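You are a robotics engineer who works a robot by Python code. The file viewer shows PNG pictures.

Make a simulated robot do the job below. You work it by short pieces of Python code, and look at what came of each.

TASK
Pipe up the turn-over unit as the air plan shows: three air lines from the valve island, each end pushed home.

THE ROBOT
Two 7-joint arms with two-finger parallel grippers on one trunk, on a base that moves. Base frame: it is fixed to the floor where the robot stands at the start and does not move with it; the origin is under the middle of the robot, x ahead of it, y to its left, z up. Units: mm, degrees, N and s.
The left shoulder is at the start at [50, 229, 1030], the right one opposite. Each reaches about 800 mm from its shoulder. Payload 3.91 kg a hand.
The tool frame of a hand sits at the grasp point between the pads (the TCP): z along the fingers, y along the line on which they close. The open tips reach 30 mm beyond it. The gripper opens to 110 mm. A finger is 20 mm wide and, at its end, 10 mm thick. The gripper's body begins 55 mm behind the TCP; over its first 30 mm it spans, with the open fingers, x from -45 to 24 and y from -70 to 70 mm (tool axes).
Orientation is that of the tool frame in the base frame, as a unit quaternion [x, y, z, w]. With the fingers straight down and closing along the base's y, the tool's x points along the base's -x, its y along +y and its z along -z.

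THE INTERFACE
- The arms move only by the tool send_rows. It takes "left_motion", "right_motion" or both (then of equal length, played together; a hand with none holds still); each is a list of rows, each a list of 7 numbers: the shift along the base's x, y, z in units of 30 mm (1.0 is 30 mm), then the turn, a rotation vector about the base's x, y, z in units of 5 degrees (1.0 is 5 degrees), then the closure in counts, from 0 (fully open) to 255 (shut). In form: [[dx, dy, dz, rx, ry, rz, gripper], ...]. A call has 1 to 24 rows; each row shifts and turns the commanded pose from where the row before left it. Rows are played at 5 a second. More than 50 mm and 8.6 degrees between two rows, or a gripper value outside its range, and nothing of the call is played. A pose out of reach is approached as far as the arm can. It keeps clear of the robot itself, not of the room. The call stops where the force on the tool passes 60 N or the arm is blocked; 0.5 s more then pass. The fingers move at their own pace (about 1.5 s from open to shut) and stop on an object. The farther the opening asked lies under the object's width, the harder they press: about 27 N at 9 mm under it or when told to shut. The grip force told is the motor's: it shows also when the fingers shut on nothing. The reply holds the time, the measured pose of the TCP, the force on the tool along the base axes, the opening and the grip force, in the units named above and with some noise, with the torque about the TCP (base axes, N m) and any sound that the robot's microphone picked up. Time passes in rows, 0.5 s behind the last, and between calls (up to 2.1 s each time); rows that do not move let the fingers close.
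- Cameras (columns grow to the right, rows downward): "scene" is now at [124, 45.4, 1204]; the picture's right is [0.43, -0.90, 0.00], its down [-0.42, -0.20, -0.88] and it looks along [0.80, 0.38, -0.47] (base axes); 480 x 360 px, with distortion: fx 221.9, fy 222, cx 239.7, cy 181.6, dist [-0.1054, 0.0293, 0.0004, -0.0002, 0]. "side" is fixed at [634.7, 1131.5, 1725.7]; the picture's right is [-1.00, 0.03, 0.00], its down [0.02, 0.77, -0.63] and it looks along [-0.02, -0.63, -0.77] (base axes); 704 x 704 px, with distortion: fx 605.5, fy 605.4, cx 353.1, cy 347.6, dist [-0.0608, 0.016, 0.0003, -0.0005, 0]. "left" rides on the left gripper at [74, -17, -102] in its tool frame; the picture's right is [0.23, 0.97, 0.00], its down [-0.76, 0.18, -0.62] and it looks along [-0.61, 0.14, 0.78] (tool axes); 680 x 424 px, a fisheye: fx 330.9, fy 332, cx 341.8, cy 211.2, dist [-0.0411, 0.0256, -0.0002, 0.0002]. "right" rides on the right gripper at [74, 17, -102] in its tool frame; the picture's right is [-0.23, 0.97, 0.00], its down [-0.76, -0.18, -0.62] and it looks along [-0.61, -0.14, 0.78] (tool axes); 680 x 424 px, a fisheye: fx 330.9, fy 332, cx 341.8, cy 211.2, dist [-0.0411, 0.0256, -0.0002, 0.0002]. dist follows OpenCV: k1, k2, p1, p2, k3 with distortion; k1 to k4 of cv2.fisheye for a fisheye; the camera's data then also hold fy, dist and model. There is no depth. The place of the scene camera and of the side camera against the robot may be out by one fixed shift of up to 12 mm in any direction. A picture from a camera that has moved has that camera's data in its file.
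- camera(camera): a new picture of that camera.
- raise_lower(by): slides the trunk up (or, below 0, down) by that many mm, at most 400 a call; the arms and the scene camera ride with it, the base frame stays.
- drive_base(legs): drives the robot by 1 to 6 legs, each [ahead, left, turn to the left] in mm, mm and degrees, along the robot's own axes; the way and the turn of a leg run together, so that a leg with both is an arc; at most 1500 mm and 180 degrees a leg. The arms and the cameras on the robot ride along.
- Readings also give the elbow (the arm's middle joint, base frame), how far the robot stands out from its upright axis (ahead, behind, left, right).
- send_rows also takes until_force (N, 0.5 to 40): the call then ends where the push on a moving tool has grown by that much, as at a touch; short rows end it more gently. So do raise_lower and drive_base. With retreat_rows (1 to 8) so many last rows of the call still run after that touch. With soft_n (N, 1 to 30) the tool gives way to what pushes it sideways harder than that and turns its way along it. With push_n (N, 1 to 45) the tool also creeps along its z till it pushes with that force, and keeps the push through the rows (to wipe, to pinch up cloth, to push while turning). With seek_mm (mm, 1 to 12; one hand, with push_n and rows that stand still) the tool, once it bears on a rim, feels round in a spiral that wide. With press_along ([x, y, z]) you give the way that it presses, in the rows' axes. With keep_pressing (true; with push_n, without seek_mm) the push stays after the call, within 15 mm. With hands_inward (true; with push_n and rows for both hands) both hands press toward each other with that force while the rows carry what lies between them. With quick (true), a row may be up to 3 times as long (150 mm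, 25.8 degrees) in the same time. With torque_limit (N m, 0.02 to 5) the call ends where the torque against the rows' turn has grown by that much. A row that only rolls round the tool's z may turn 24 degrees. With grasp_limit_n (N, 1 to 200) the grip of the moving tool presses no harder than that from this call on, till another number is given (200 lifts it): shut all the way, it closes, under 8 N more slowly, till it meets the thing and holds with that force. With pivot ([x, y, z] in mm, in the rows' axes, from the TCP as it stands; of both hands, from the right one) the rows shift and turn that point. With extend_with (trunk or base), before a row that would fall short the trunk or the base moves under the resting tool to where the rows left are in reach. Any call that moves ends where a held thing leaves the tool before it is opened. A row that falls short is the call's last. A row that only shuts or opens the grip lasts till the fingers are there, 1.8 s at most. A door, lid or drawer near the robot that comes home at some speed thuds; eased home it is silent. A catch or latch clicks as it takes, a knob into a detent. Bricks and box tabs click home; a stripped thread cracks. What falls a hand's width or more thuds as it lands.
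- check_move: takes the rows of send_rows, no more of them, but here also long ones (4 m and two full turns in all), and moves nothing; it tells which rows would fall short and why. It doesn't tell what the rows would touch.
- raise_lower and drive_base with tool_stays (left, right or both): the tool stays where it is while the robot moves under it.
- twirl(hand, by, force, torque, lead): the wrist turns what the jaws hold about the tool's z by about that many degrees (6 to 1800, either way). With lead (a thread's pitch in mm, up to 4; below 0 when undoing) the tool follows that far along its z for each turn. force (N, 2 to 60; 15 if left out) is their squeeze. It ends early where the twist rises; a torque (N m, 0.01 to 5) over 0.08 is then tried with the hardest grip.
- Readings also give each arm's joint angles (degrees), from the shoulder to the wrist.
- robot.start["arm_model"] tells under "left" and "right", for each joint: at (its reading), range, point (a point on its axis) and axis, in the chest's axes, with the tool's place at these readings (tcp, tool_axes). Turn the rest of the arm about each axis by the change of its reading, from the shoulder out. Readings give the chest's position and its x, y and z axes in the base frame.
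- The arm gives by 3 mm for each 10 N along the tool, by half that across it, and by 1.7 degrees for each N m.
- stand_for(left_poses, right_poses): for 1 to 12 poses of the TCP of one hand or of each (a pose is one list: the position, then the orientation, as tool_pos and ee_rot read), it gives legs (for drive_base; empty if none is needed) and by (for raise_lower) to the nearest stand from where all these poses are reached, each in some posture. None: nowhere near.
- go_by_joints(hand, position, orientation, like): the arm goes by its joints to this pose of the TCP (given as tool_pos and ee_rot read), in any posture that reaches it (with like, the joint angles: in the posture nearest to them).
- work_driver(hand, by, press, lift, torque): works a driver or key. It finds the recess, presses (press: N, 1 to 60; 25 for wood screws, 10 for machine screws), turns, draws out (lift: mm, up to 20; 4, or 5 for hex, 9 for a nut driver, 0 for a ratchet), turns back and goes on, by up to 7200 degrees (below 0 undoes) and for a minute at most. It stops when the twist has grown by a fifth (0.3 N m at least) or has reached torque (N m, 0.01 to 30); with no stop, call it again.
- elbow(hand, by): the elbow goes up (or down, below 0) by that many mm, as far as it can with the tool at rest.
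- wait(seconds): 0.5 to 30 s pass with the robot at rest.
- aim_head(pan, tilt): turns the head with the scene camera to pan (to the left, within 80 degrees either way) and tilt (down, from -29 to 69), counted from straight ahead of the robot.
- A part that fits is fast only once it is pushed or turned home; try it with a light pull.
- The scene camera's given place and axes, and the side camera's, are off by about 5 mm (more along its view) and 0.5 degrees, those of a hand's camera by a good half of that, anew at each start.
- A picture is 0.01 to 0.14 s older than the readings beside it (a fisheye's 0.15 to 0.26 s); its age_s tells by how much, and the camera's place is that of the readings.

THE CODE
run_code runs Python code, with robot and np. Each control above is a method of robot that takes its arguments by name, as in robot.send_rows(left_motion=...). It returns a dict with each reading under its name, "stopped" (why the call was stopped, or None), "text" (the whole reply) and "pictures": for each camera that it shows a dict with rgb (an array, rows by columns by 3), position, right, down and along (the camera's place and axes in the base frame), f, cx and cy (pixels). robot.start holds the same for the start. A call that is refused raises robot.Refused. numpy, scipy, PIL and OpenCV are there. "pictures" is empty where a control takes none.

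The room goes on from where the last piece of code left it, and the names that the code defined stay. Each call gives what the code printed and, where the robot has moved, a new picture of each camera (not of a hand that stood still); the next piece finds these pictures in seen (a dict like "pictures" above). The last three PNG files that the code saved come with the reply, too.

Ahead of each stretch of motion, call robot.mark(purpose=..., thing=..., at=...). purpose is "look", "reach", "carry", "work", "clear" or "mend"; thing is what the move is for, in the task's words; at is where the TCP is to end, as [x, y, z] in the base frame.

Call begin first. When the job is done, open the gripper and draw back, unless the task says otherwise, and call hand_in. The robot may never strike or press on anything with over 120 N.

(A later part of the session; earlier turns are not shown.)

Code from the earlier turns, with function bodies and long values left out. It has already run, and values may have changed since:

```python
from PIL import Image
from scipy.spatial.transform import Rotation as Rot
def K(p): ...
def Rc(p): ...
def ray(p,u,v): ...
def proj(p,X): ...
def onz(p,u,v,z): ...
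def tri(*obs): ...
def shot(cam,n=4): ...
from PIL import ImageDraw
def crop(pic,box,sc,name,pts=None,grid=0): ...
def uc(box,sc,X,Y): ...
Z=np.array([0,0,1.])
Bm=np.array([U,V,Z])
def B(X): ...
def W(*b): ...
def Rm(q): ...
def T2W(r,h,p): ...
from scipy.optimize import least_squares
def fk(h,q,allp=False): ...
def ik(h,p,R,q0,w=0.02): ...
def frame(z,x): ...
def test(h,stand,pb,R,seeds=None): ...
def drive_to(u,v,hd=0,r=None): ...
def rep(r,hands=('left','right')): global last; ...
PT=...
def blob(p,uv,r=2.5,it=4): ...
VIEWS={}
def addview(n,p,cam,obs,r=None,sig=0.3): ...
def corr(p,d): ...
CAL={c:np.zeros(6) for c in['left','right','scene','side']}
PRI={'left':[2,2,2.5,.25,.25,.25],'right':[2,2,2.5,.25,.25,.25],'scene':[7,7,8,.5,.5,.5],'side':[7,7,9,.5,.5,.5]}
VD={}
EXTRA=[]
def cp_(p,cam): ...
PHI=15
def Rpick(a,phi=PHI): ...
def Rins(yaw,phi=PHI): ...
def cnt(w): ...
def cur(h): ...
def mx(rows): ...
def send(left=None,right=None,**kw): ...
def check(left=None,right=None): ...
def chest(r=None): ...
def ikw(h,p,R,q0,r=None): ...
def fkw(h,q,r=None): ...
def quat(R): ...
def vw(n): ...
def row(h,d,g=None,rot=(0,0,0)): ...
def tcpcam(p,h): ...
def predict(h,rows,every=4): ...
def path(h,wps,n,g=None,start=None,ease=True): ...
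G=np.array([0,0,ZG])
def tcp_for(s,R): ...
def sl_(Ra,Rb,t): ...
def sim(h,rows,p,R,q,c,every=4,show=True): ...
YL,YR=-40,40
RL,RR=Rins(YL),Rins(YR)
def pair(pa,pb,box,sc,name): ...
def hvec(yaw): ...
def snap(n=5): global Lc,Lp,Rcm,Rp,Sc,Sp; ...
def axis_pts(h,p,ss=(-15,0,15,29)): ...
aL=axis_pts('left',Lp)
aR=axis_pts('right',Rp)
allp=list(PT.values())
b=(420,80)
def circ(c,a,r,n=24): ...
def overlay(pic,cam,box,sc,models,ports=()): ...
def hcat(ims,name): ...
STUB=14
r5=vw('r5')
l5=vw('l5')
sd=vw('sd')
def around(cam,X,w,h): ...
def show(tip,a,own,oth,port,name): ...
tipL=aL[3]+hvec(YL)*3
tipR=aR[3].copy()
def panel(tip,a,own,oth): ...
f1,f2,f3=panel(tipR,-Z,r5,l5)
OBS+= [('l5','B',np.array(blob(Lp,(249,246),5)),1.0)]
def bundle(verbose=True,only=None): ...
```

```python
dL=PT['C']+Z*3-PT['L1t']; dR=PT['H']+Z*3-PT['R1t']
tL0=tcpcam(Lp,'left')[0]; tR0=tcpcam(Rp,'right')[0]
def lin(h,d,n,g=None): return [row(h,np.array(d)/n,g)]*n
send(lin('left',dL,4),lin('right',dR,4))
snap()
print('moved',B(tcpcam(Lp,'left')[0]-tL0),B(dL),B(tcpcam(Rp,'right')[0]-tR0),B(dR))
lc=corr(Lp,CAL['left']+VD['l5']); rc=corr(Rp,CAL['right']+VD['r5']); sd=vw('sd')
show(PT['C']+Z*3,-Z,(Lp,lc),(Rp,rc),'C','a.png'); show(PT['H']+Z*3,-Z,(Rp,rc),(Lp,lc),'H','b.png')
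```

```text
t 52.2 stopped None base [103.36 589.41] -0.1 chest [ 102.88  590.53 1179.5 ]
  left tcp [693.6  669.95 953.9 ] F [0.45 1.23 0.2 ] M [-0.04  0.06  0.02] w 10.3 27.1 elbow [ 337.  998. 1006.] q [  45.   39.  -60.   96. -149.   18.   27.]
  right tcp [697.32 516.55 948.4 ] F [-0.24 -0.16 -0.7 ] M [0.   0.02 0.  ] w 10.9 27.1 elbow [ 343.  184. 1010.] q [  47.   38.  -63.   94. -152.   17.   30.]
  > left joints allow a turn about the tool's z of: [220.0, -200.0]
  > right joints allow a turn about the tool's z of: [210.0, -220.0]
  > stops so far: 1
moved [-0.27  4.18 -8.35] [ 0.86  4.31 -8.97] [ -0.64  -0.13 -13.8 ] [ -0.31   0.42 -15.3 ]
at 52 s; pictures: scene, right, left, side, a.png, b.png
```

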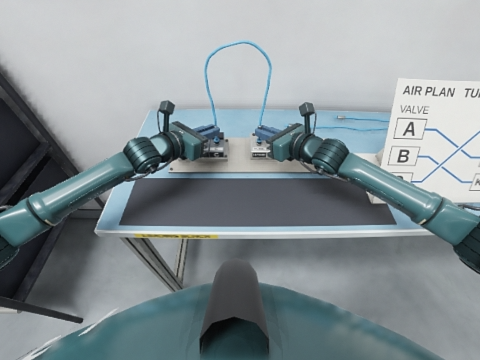

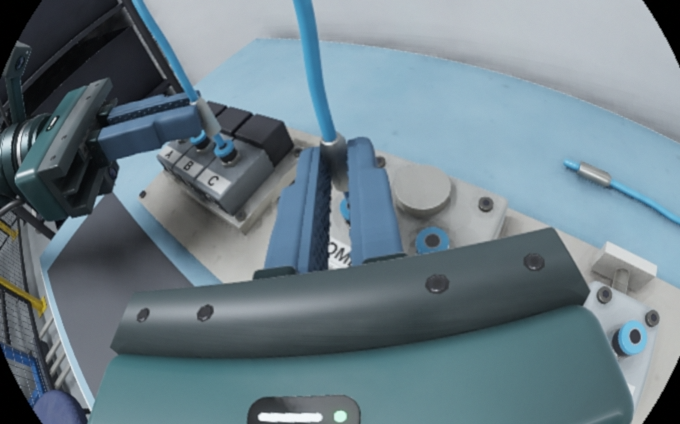

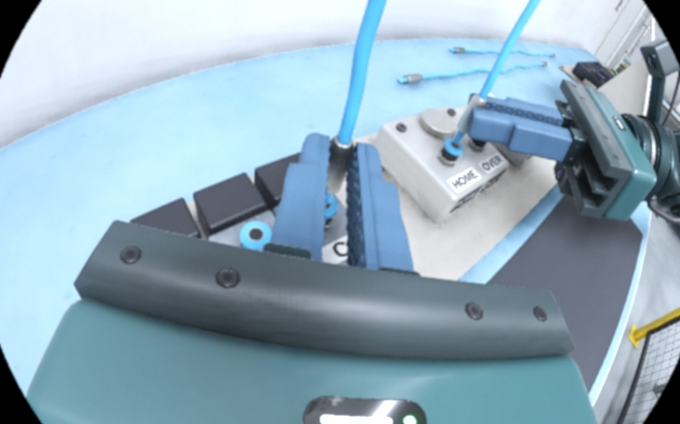

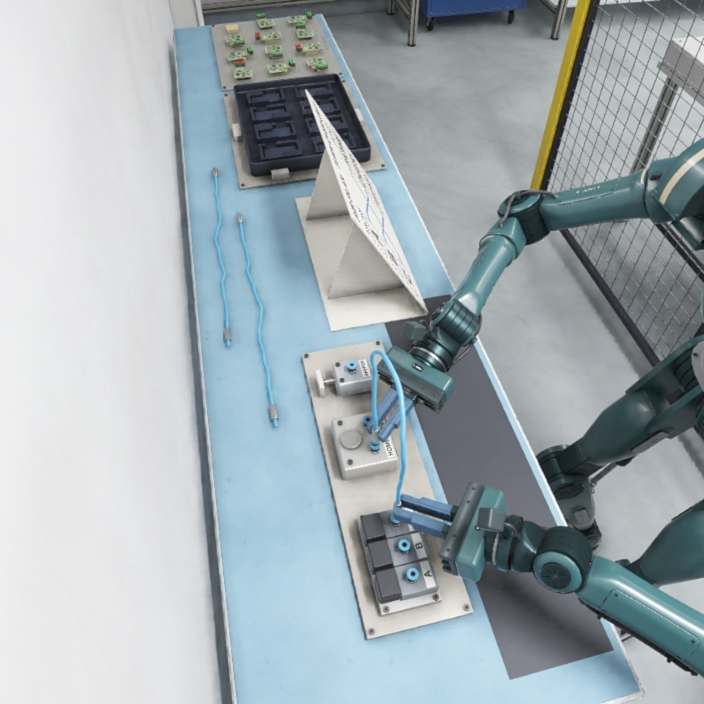

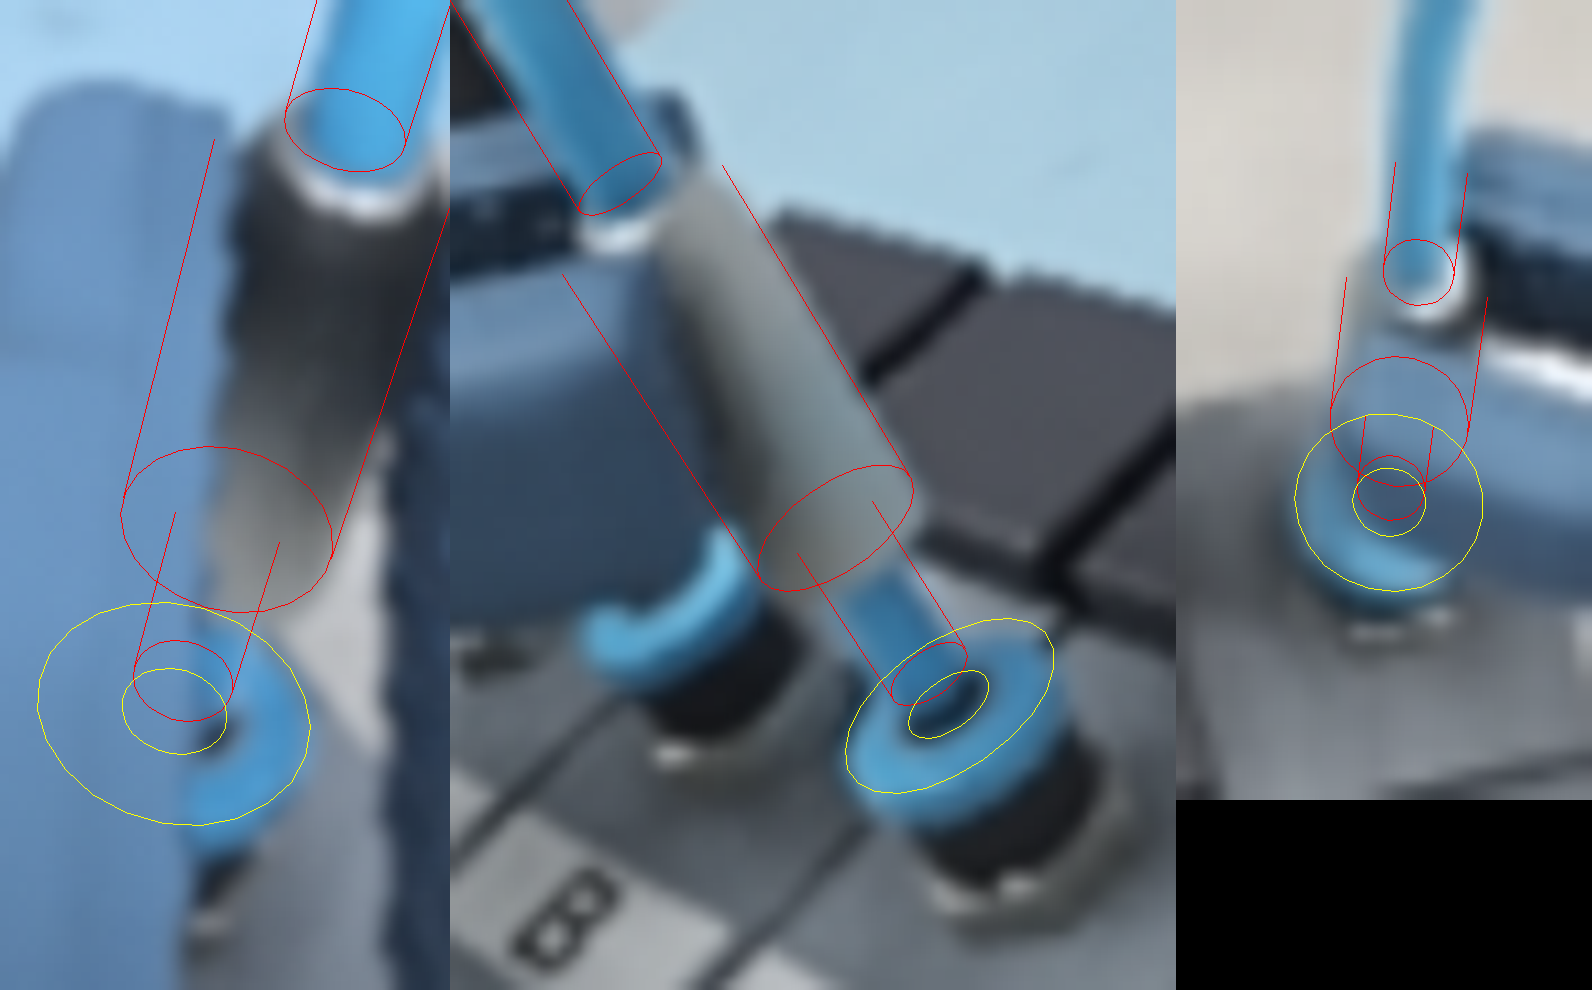

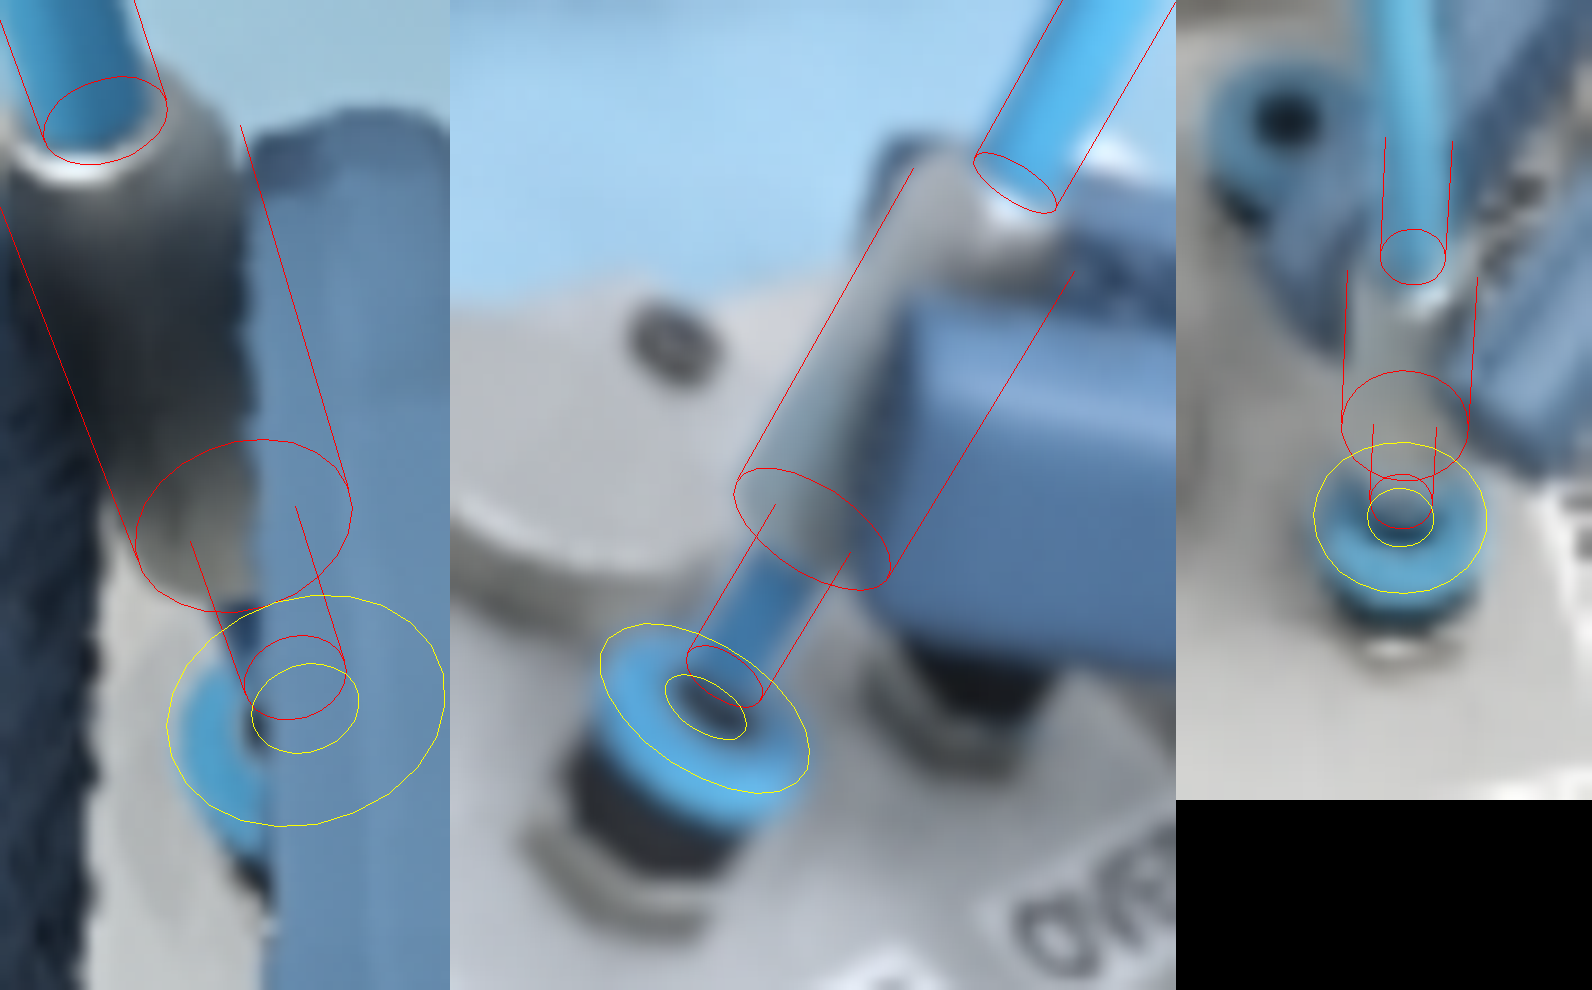

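```python
robot.mark(purpose='work',thing='first air line into valve A/B/C port C'.replace('A/B/C ',''),at=(cur('left')[0]-Z*16).tolist())
zL0=tcpcam(Lp,'left')[0]
rows=[row('left',W(0.4,0,-1))]+[row('left',-Z*1.0)]*17
r=send(left=rows,until_force=8)
def look(h,port,name='a.png',n=3):
    snap(n); lc=corr(Lp,CAL['left']+VD['l5']); rc=corr(Rp,CAL['right']+VD['r5'])
    own,oth=((Lp,lc),(Rp,rc)) if h=='left' else ((Rp,rc),(Lp,lc))
    c=PT[port]+Z*12
    hcat([overlay(own[0],own[1],around(own[1],c,50,110),9,[],[port]),overlay(oth[0],oth[1],around(oth[1],c,66,90),11,[],[port]),overlay(Sp,sd,around(sd,c,26,50),16,[],[port])],name)
look('left','C'); print('moved',B(tcpcam(Lp,'left')[0]-zL0))
```

```text
t 56.4 stopped stopped in row 18 (left hand): the force on the tool changed by as much as was asked; the commanded pose now lies on the row's line, as far along as the tool got base [103.36 589.41] -0.1 chest [ 102.34  589.41 1179.9 ]
  left tcp [695.09 670.26 942.2 ] F [-2.43  0.08  2.3 ] M [-0.08  0.02 -0.04] w 10.3 27.0 elbow [333. 991. 998.] q [  42.   37.  -58.   94. -147.   17.   22.]
  > left joints allow a turn about the tool's z of: [220.0, -200.0]
  > stops so far: 1
  > stopped in row 18 (left hand): the force on the tool changed by as much as was asked; the commanded pose now lies on the row's line, as far along as the tool got
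moved [  0.42  -0.9  -10.67]
at 57 s; pictures: scene, left, side, a.png
```

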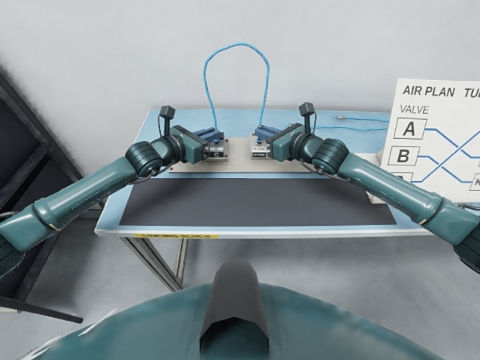

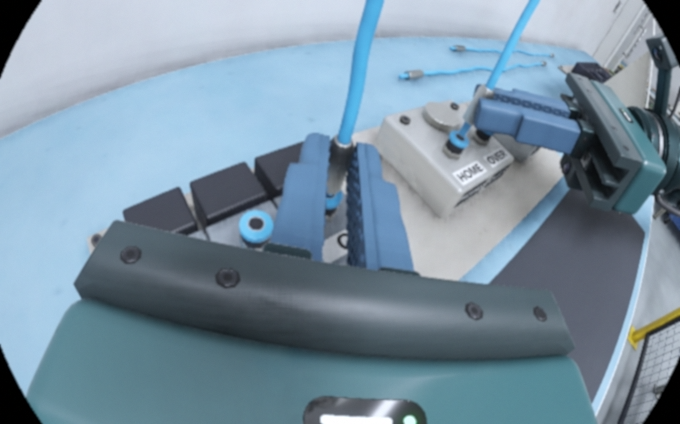

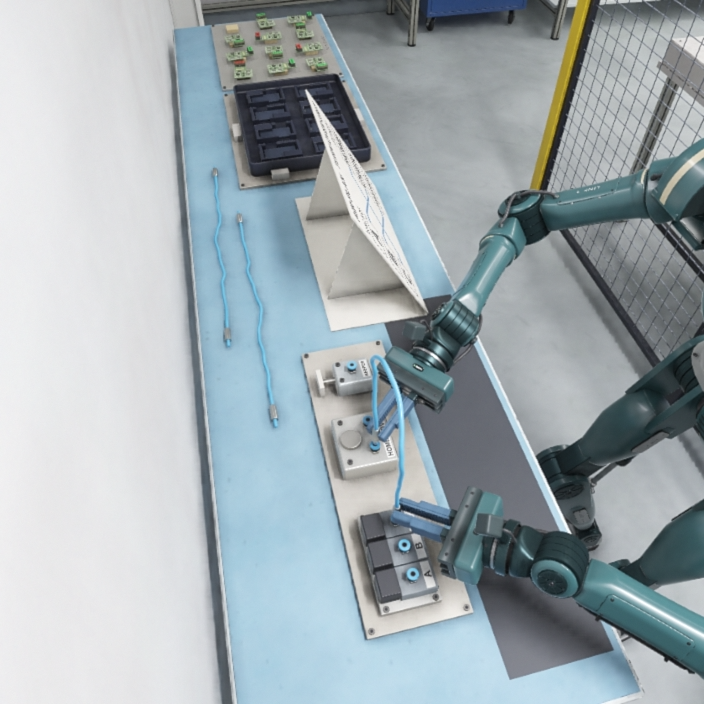

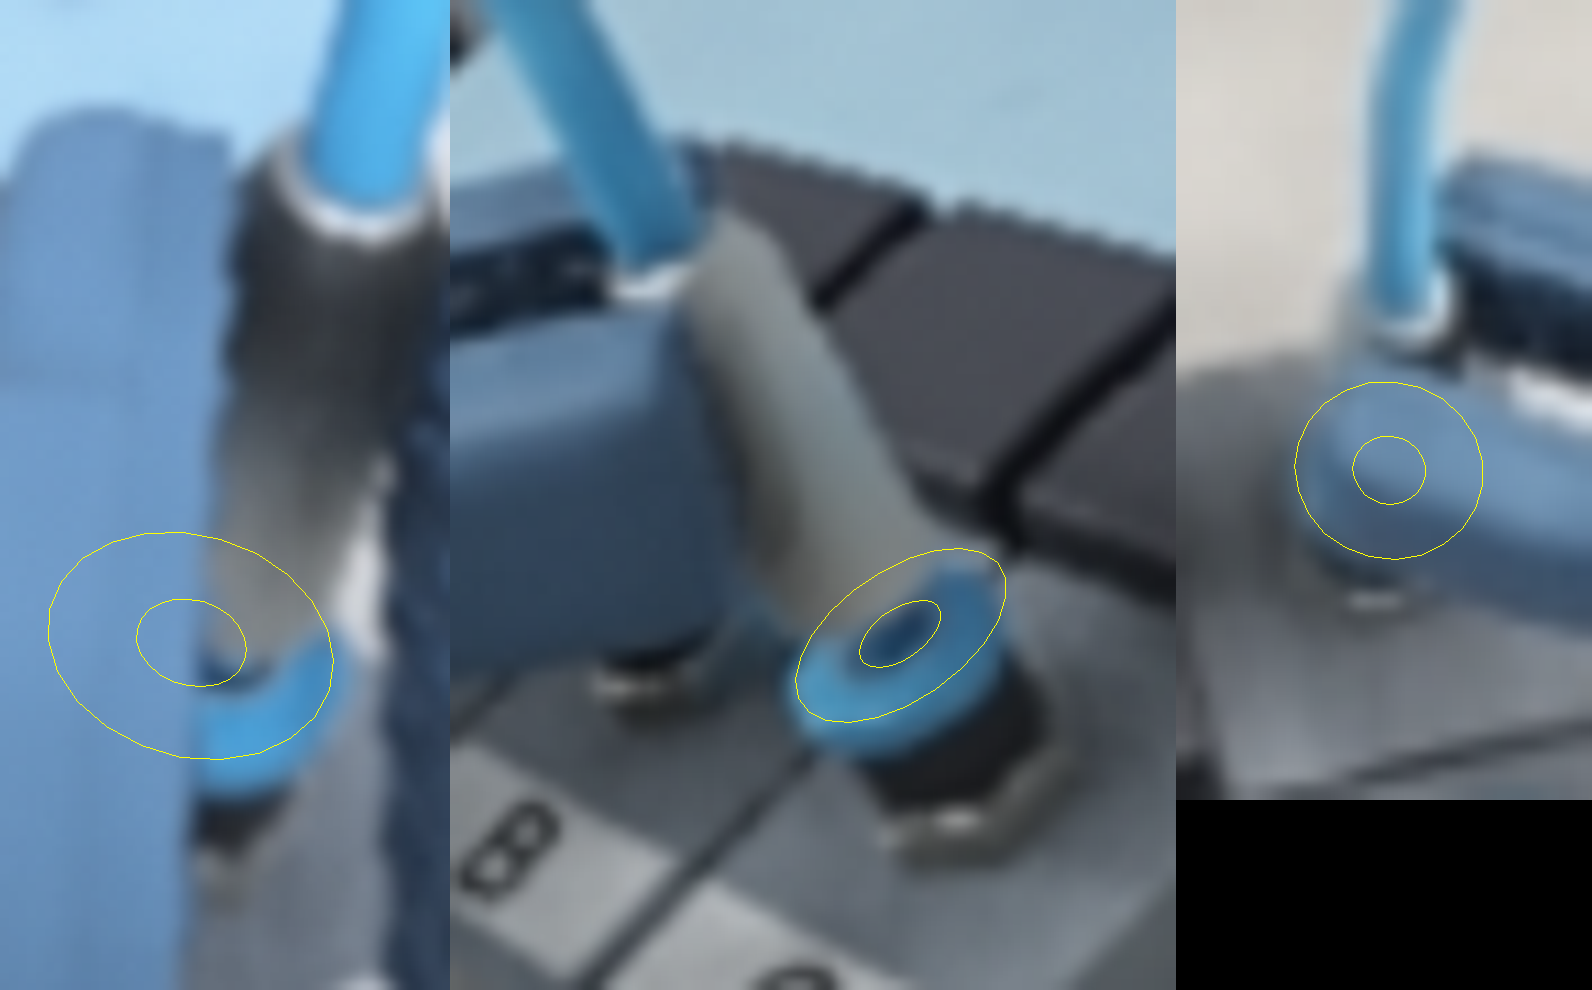

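```python
rows=[row('left',W(-0.15,0,-1.0))]*3+[row('left',-Z*1.0)]*15
r=send(left=rows,until_force=22)
look('left','C'); print('moved',B(tcpcam(Lp,'left')[0]-zL0))
print(np.degrees(Rot.from_matrix(tcpcam(Lp,'left')[1]@RL.T).as_rotvec())@Bm.T)
```

```text
t 60.9 stopped None base [103.36 589.41] -0.1 chest [ 101.52  589.38 1179.7 ]
  left tcp [694.4  670.39 936.2 ] F [-2.72  1.67 15.6 ] M [-0.33 -0.34  0.03] w 10.3 27.1 elbow [328. 988. 987.] q [  40.   36.  -56.   93. -144.   14.   16.]
  > left joints allow a turn about the tool's z of: [210.0, -200.0]
  > heard: snap
  > stops so far: 1
moved [  1.51  -2.13 -15.52]
[-0.97 -1.75 -0.19]
at 61 s; pictures: scene, left, side, a.png
```

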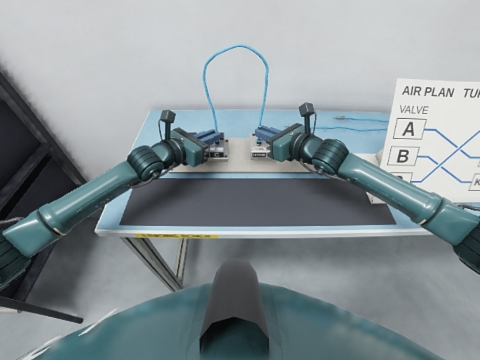

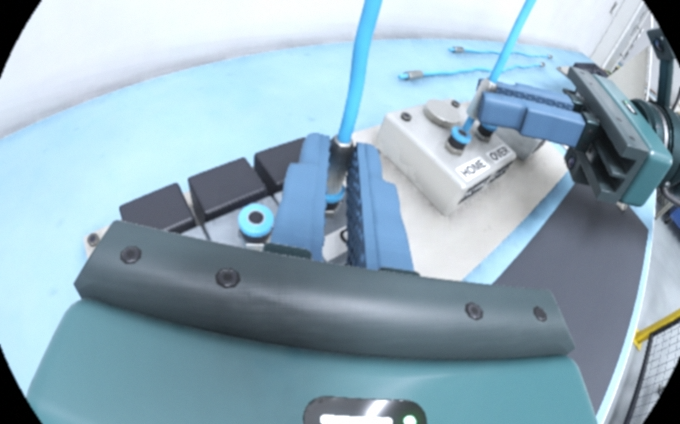

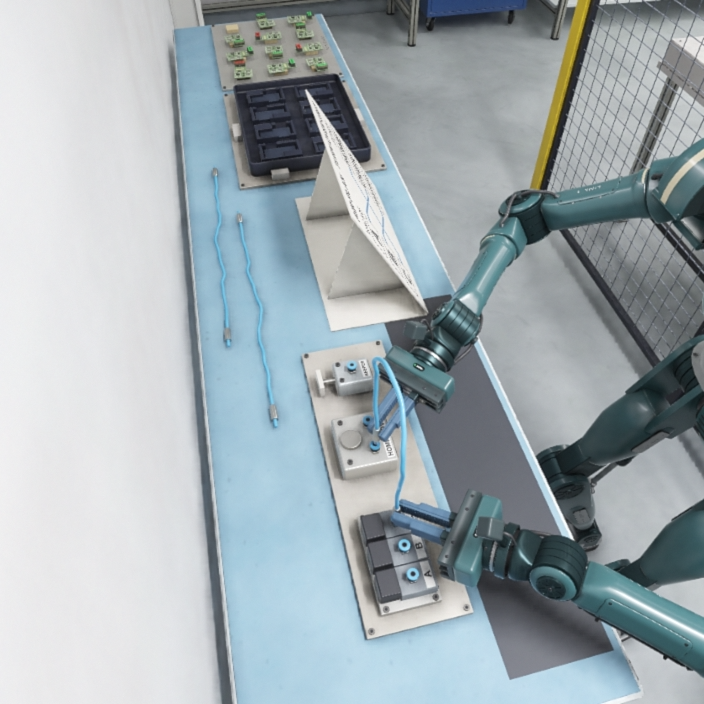

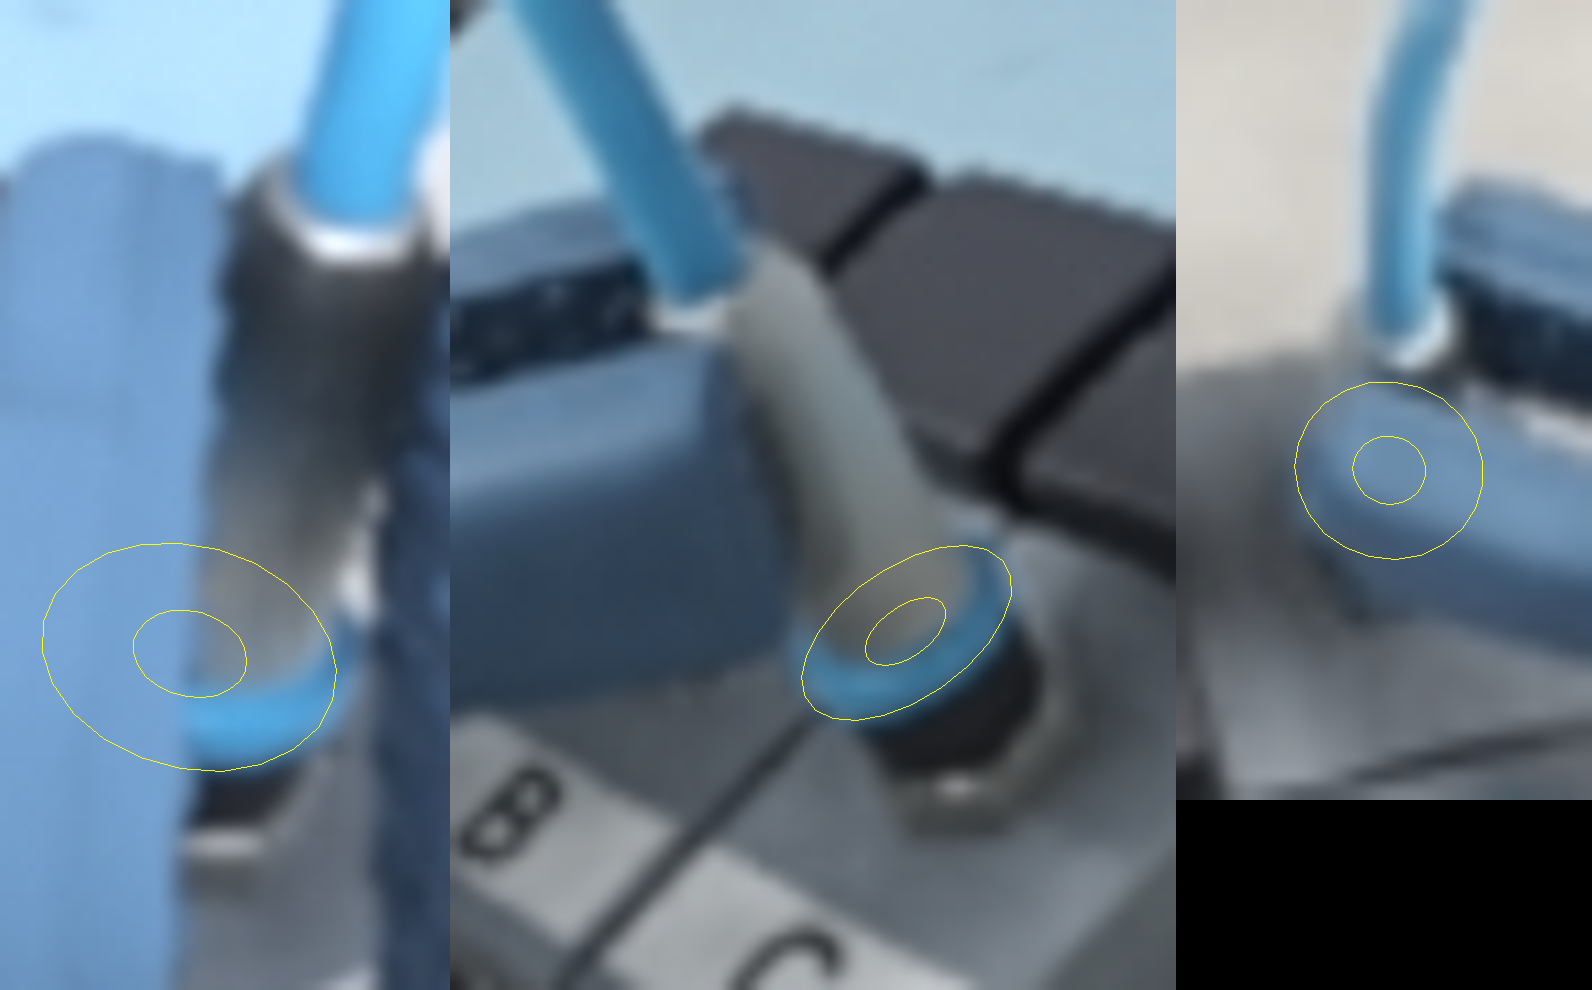

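```python
r=send(left=lin('left',Z*19,6)+[row('left',[0,0,0])]*2)
look('left','C'); print('moved',B(tcpcam(Lp,'left')[0]-zL0))
```

```text
t 63.0 stopped None base [103.36 589.41] -0.1 chest [ 102.76  589.94 1179.5 ]
  left tcp [695.17 670.65 938.3 ] F [ -2.14  -1.5  -11.1 ] M [ 0.11  0.31 -0.1 ] w 10.3 27.6 elbow [334. 994. 990.] q [  42.   37.  -57.   94. -142.   19.   16.]
  > left_mean force: [-1.97, -1.58, -9.81]
  > right_mean force: [-0.07, -0.23, -0.27]
  > left joints allow a turn about the tool's z of: [220.0, -190.0]
  > stops so far: 1
moved [  0.58  -0.28 -14.36]
at 63 s; pictures: scene, side, a.png
```

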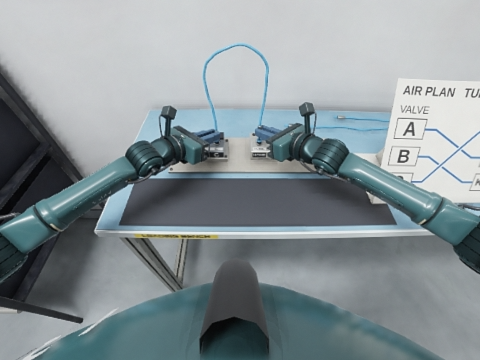

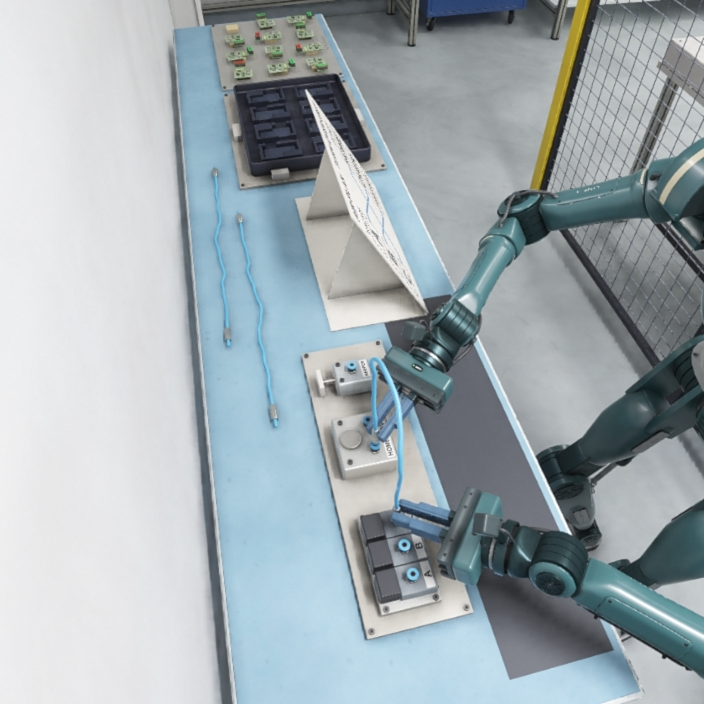

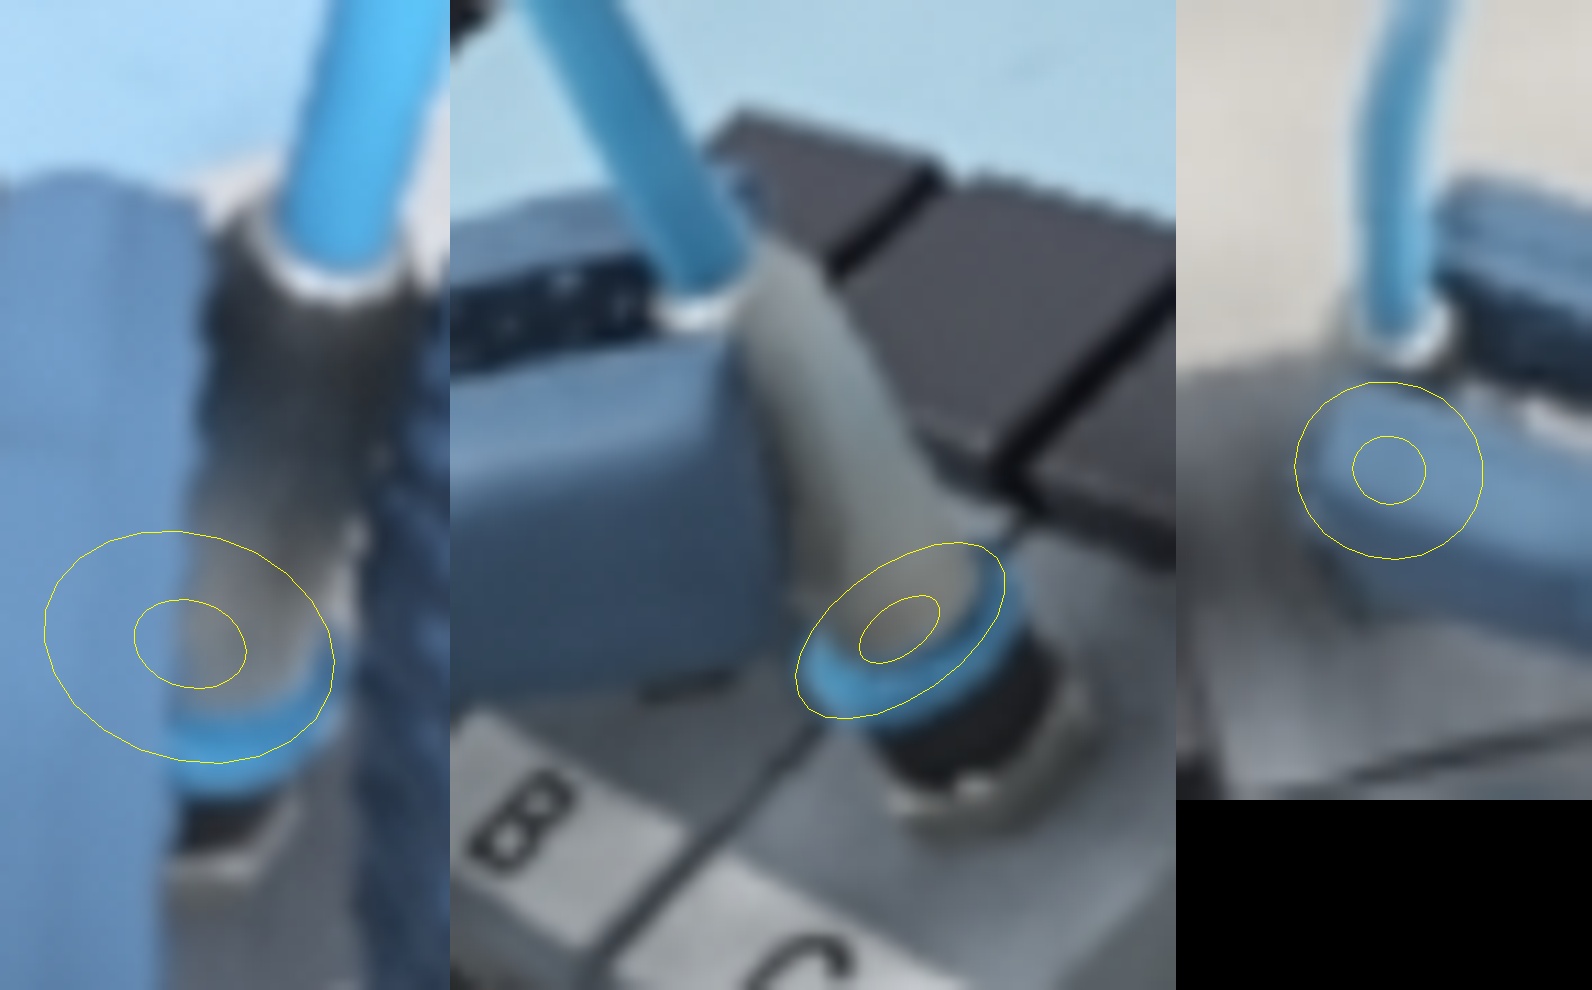

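```python
robot.mark(purpose='clear',thing='first air line, valve end',at=cur('left')[0].tolist())
send(left=lin('left',-Z*7,2)+[row('left',[0,0,0],cnt(26))])
robot.mark(purpose='work',thing='first air line into port HOME',at=(cur('right')[0]-Z*16).tolist())
zR0=tcpcam(Rp,'right')[0]
r=send(right=[row('right',-Z*1.2)]*14,until_force=8)
look('right','H'); print('moved',B(tcpcam(Rp,'right')[0]-zR0))
```

```text
t 64.3 stopped None base [103.46 589.39] -0.1 chest [ 101.62  590.38 1178.9 ]
  left tcp [695.58 670.67 937.8 ] F [0.82 0.04 0.  ] M [-0.   -0.02  0.  ] w 26.2 0.1 elbow [331. 990. 990.] q [  41.   36.  -56.   93. -143.   17.   16.]
  > left joints allow a turn about the tool's z of: [220.0, -190.0]
  > stops so far: 1
t 67.4 stopped None base [103.36 589.41] -0.1 chest [ 100.62  588.95 1177.6 ]
  right tcp [696.47 514.89 936.5 ] F [-0.89 -2.37  6.2 ] M [ 0.03 -0.16 -0.04] w 10.9 27.5 elbow [332. 194. 987.] q [  41.   35.  -56.   93. -146.   17.   18.]
  > right joints allow a turn about the tool's z of: [180.0, -210.0]
  > stops so far: 1
moved [ -2.66  -2.81 -11.23]
at 67 s; pictures: scene, right, left, side, a.png
```

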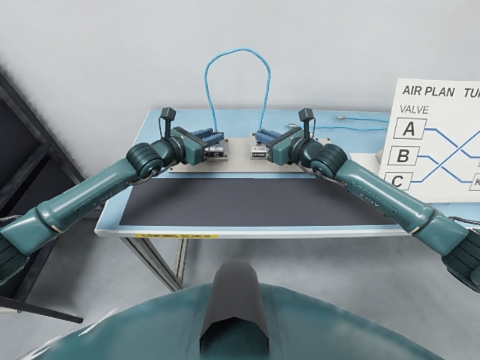

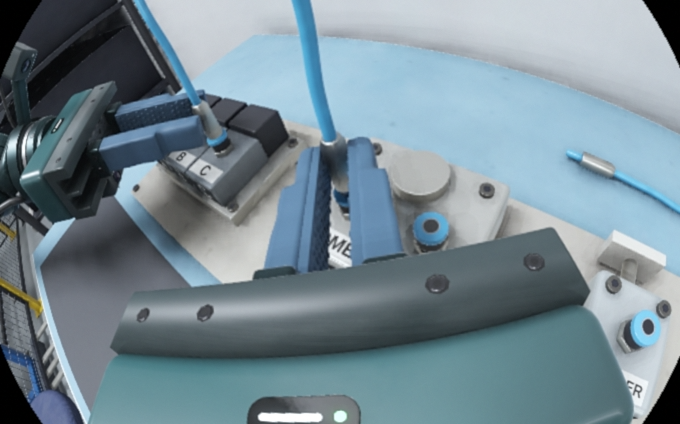

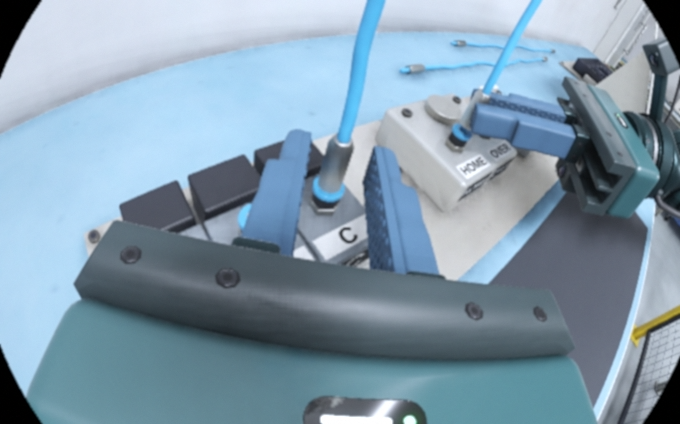

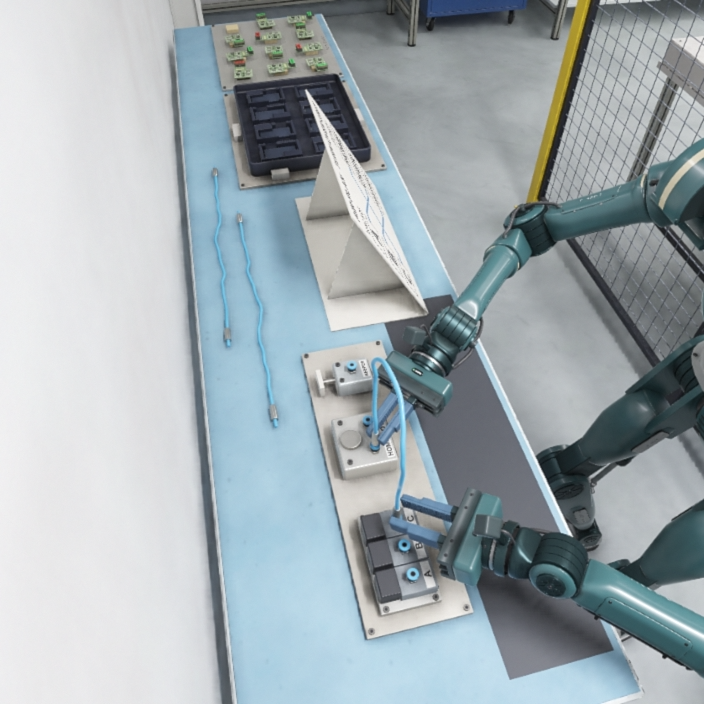

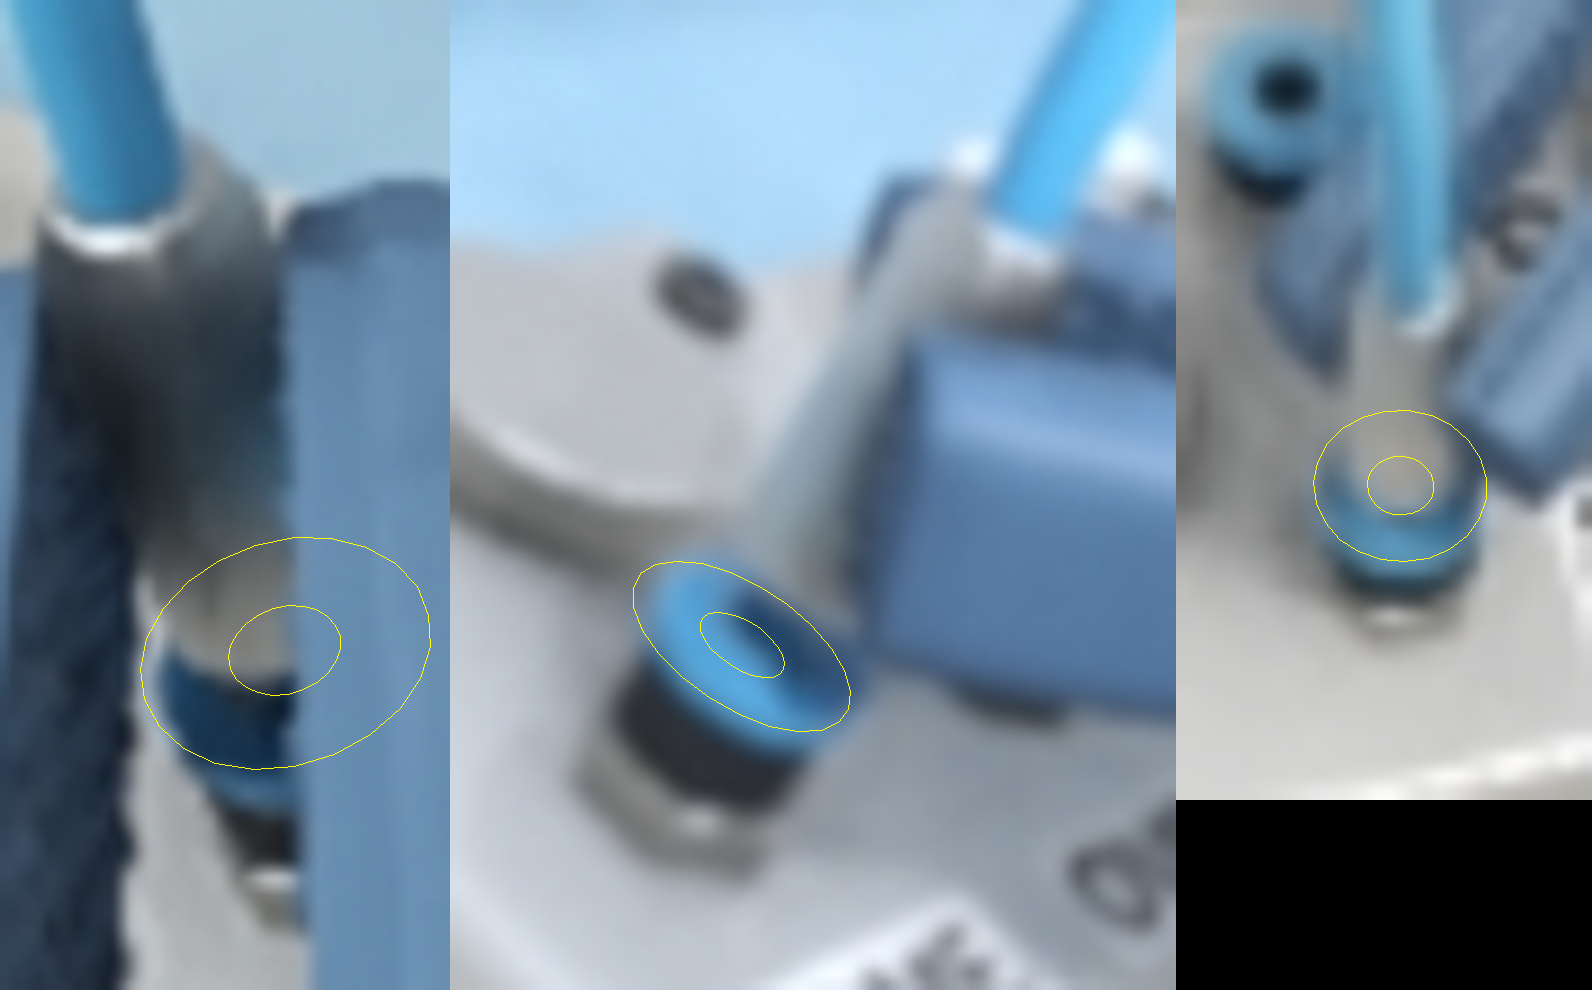

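```python
r=send(right=[row('right',W(0,-0.1,-1.3))]*11,until_force=18)
look('right','H'); print('moved',B(tcpcam(Rp,'right')[0]-zR0))
```

```text
t 70.0 stopped None base [103.36 589.41] -0.1 chest [ 100.79  589.83 1178.3 ]
  right tcp [695.98 513.97 930.3 ] F [-1.85 -3.09 18.8 ] M [ 0.2  -0.23 -0.06] w 10.9 27.0 elbow [326. 197. 982.] q [  40.   35.  -56.   92. -146.   15.   17.]
  > right joints allow a turn about the tool's z of: [190.0, -210.0]
  > heard: snap
  > stops so far: 1
moved [ -1.29  -1.14 -18.37]
at 70 s; pictures: scene, right, side, a.png
```

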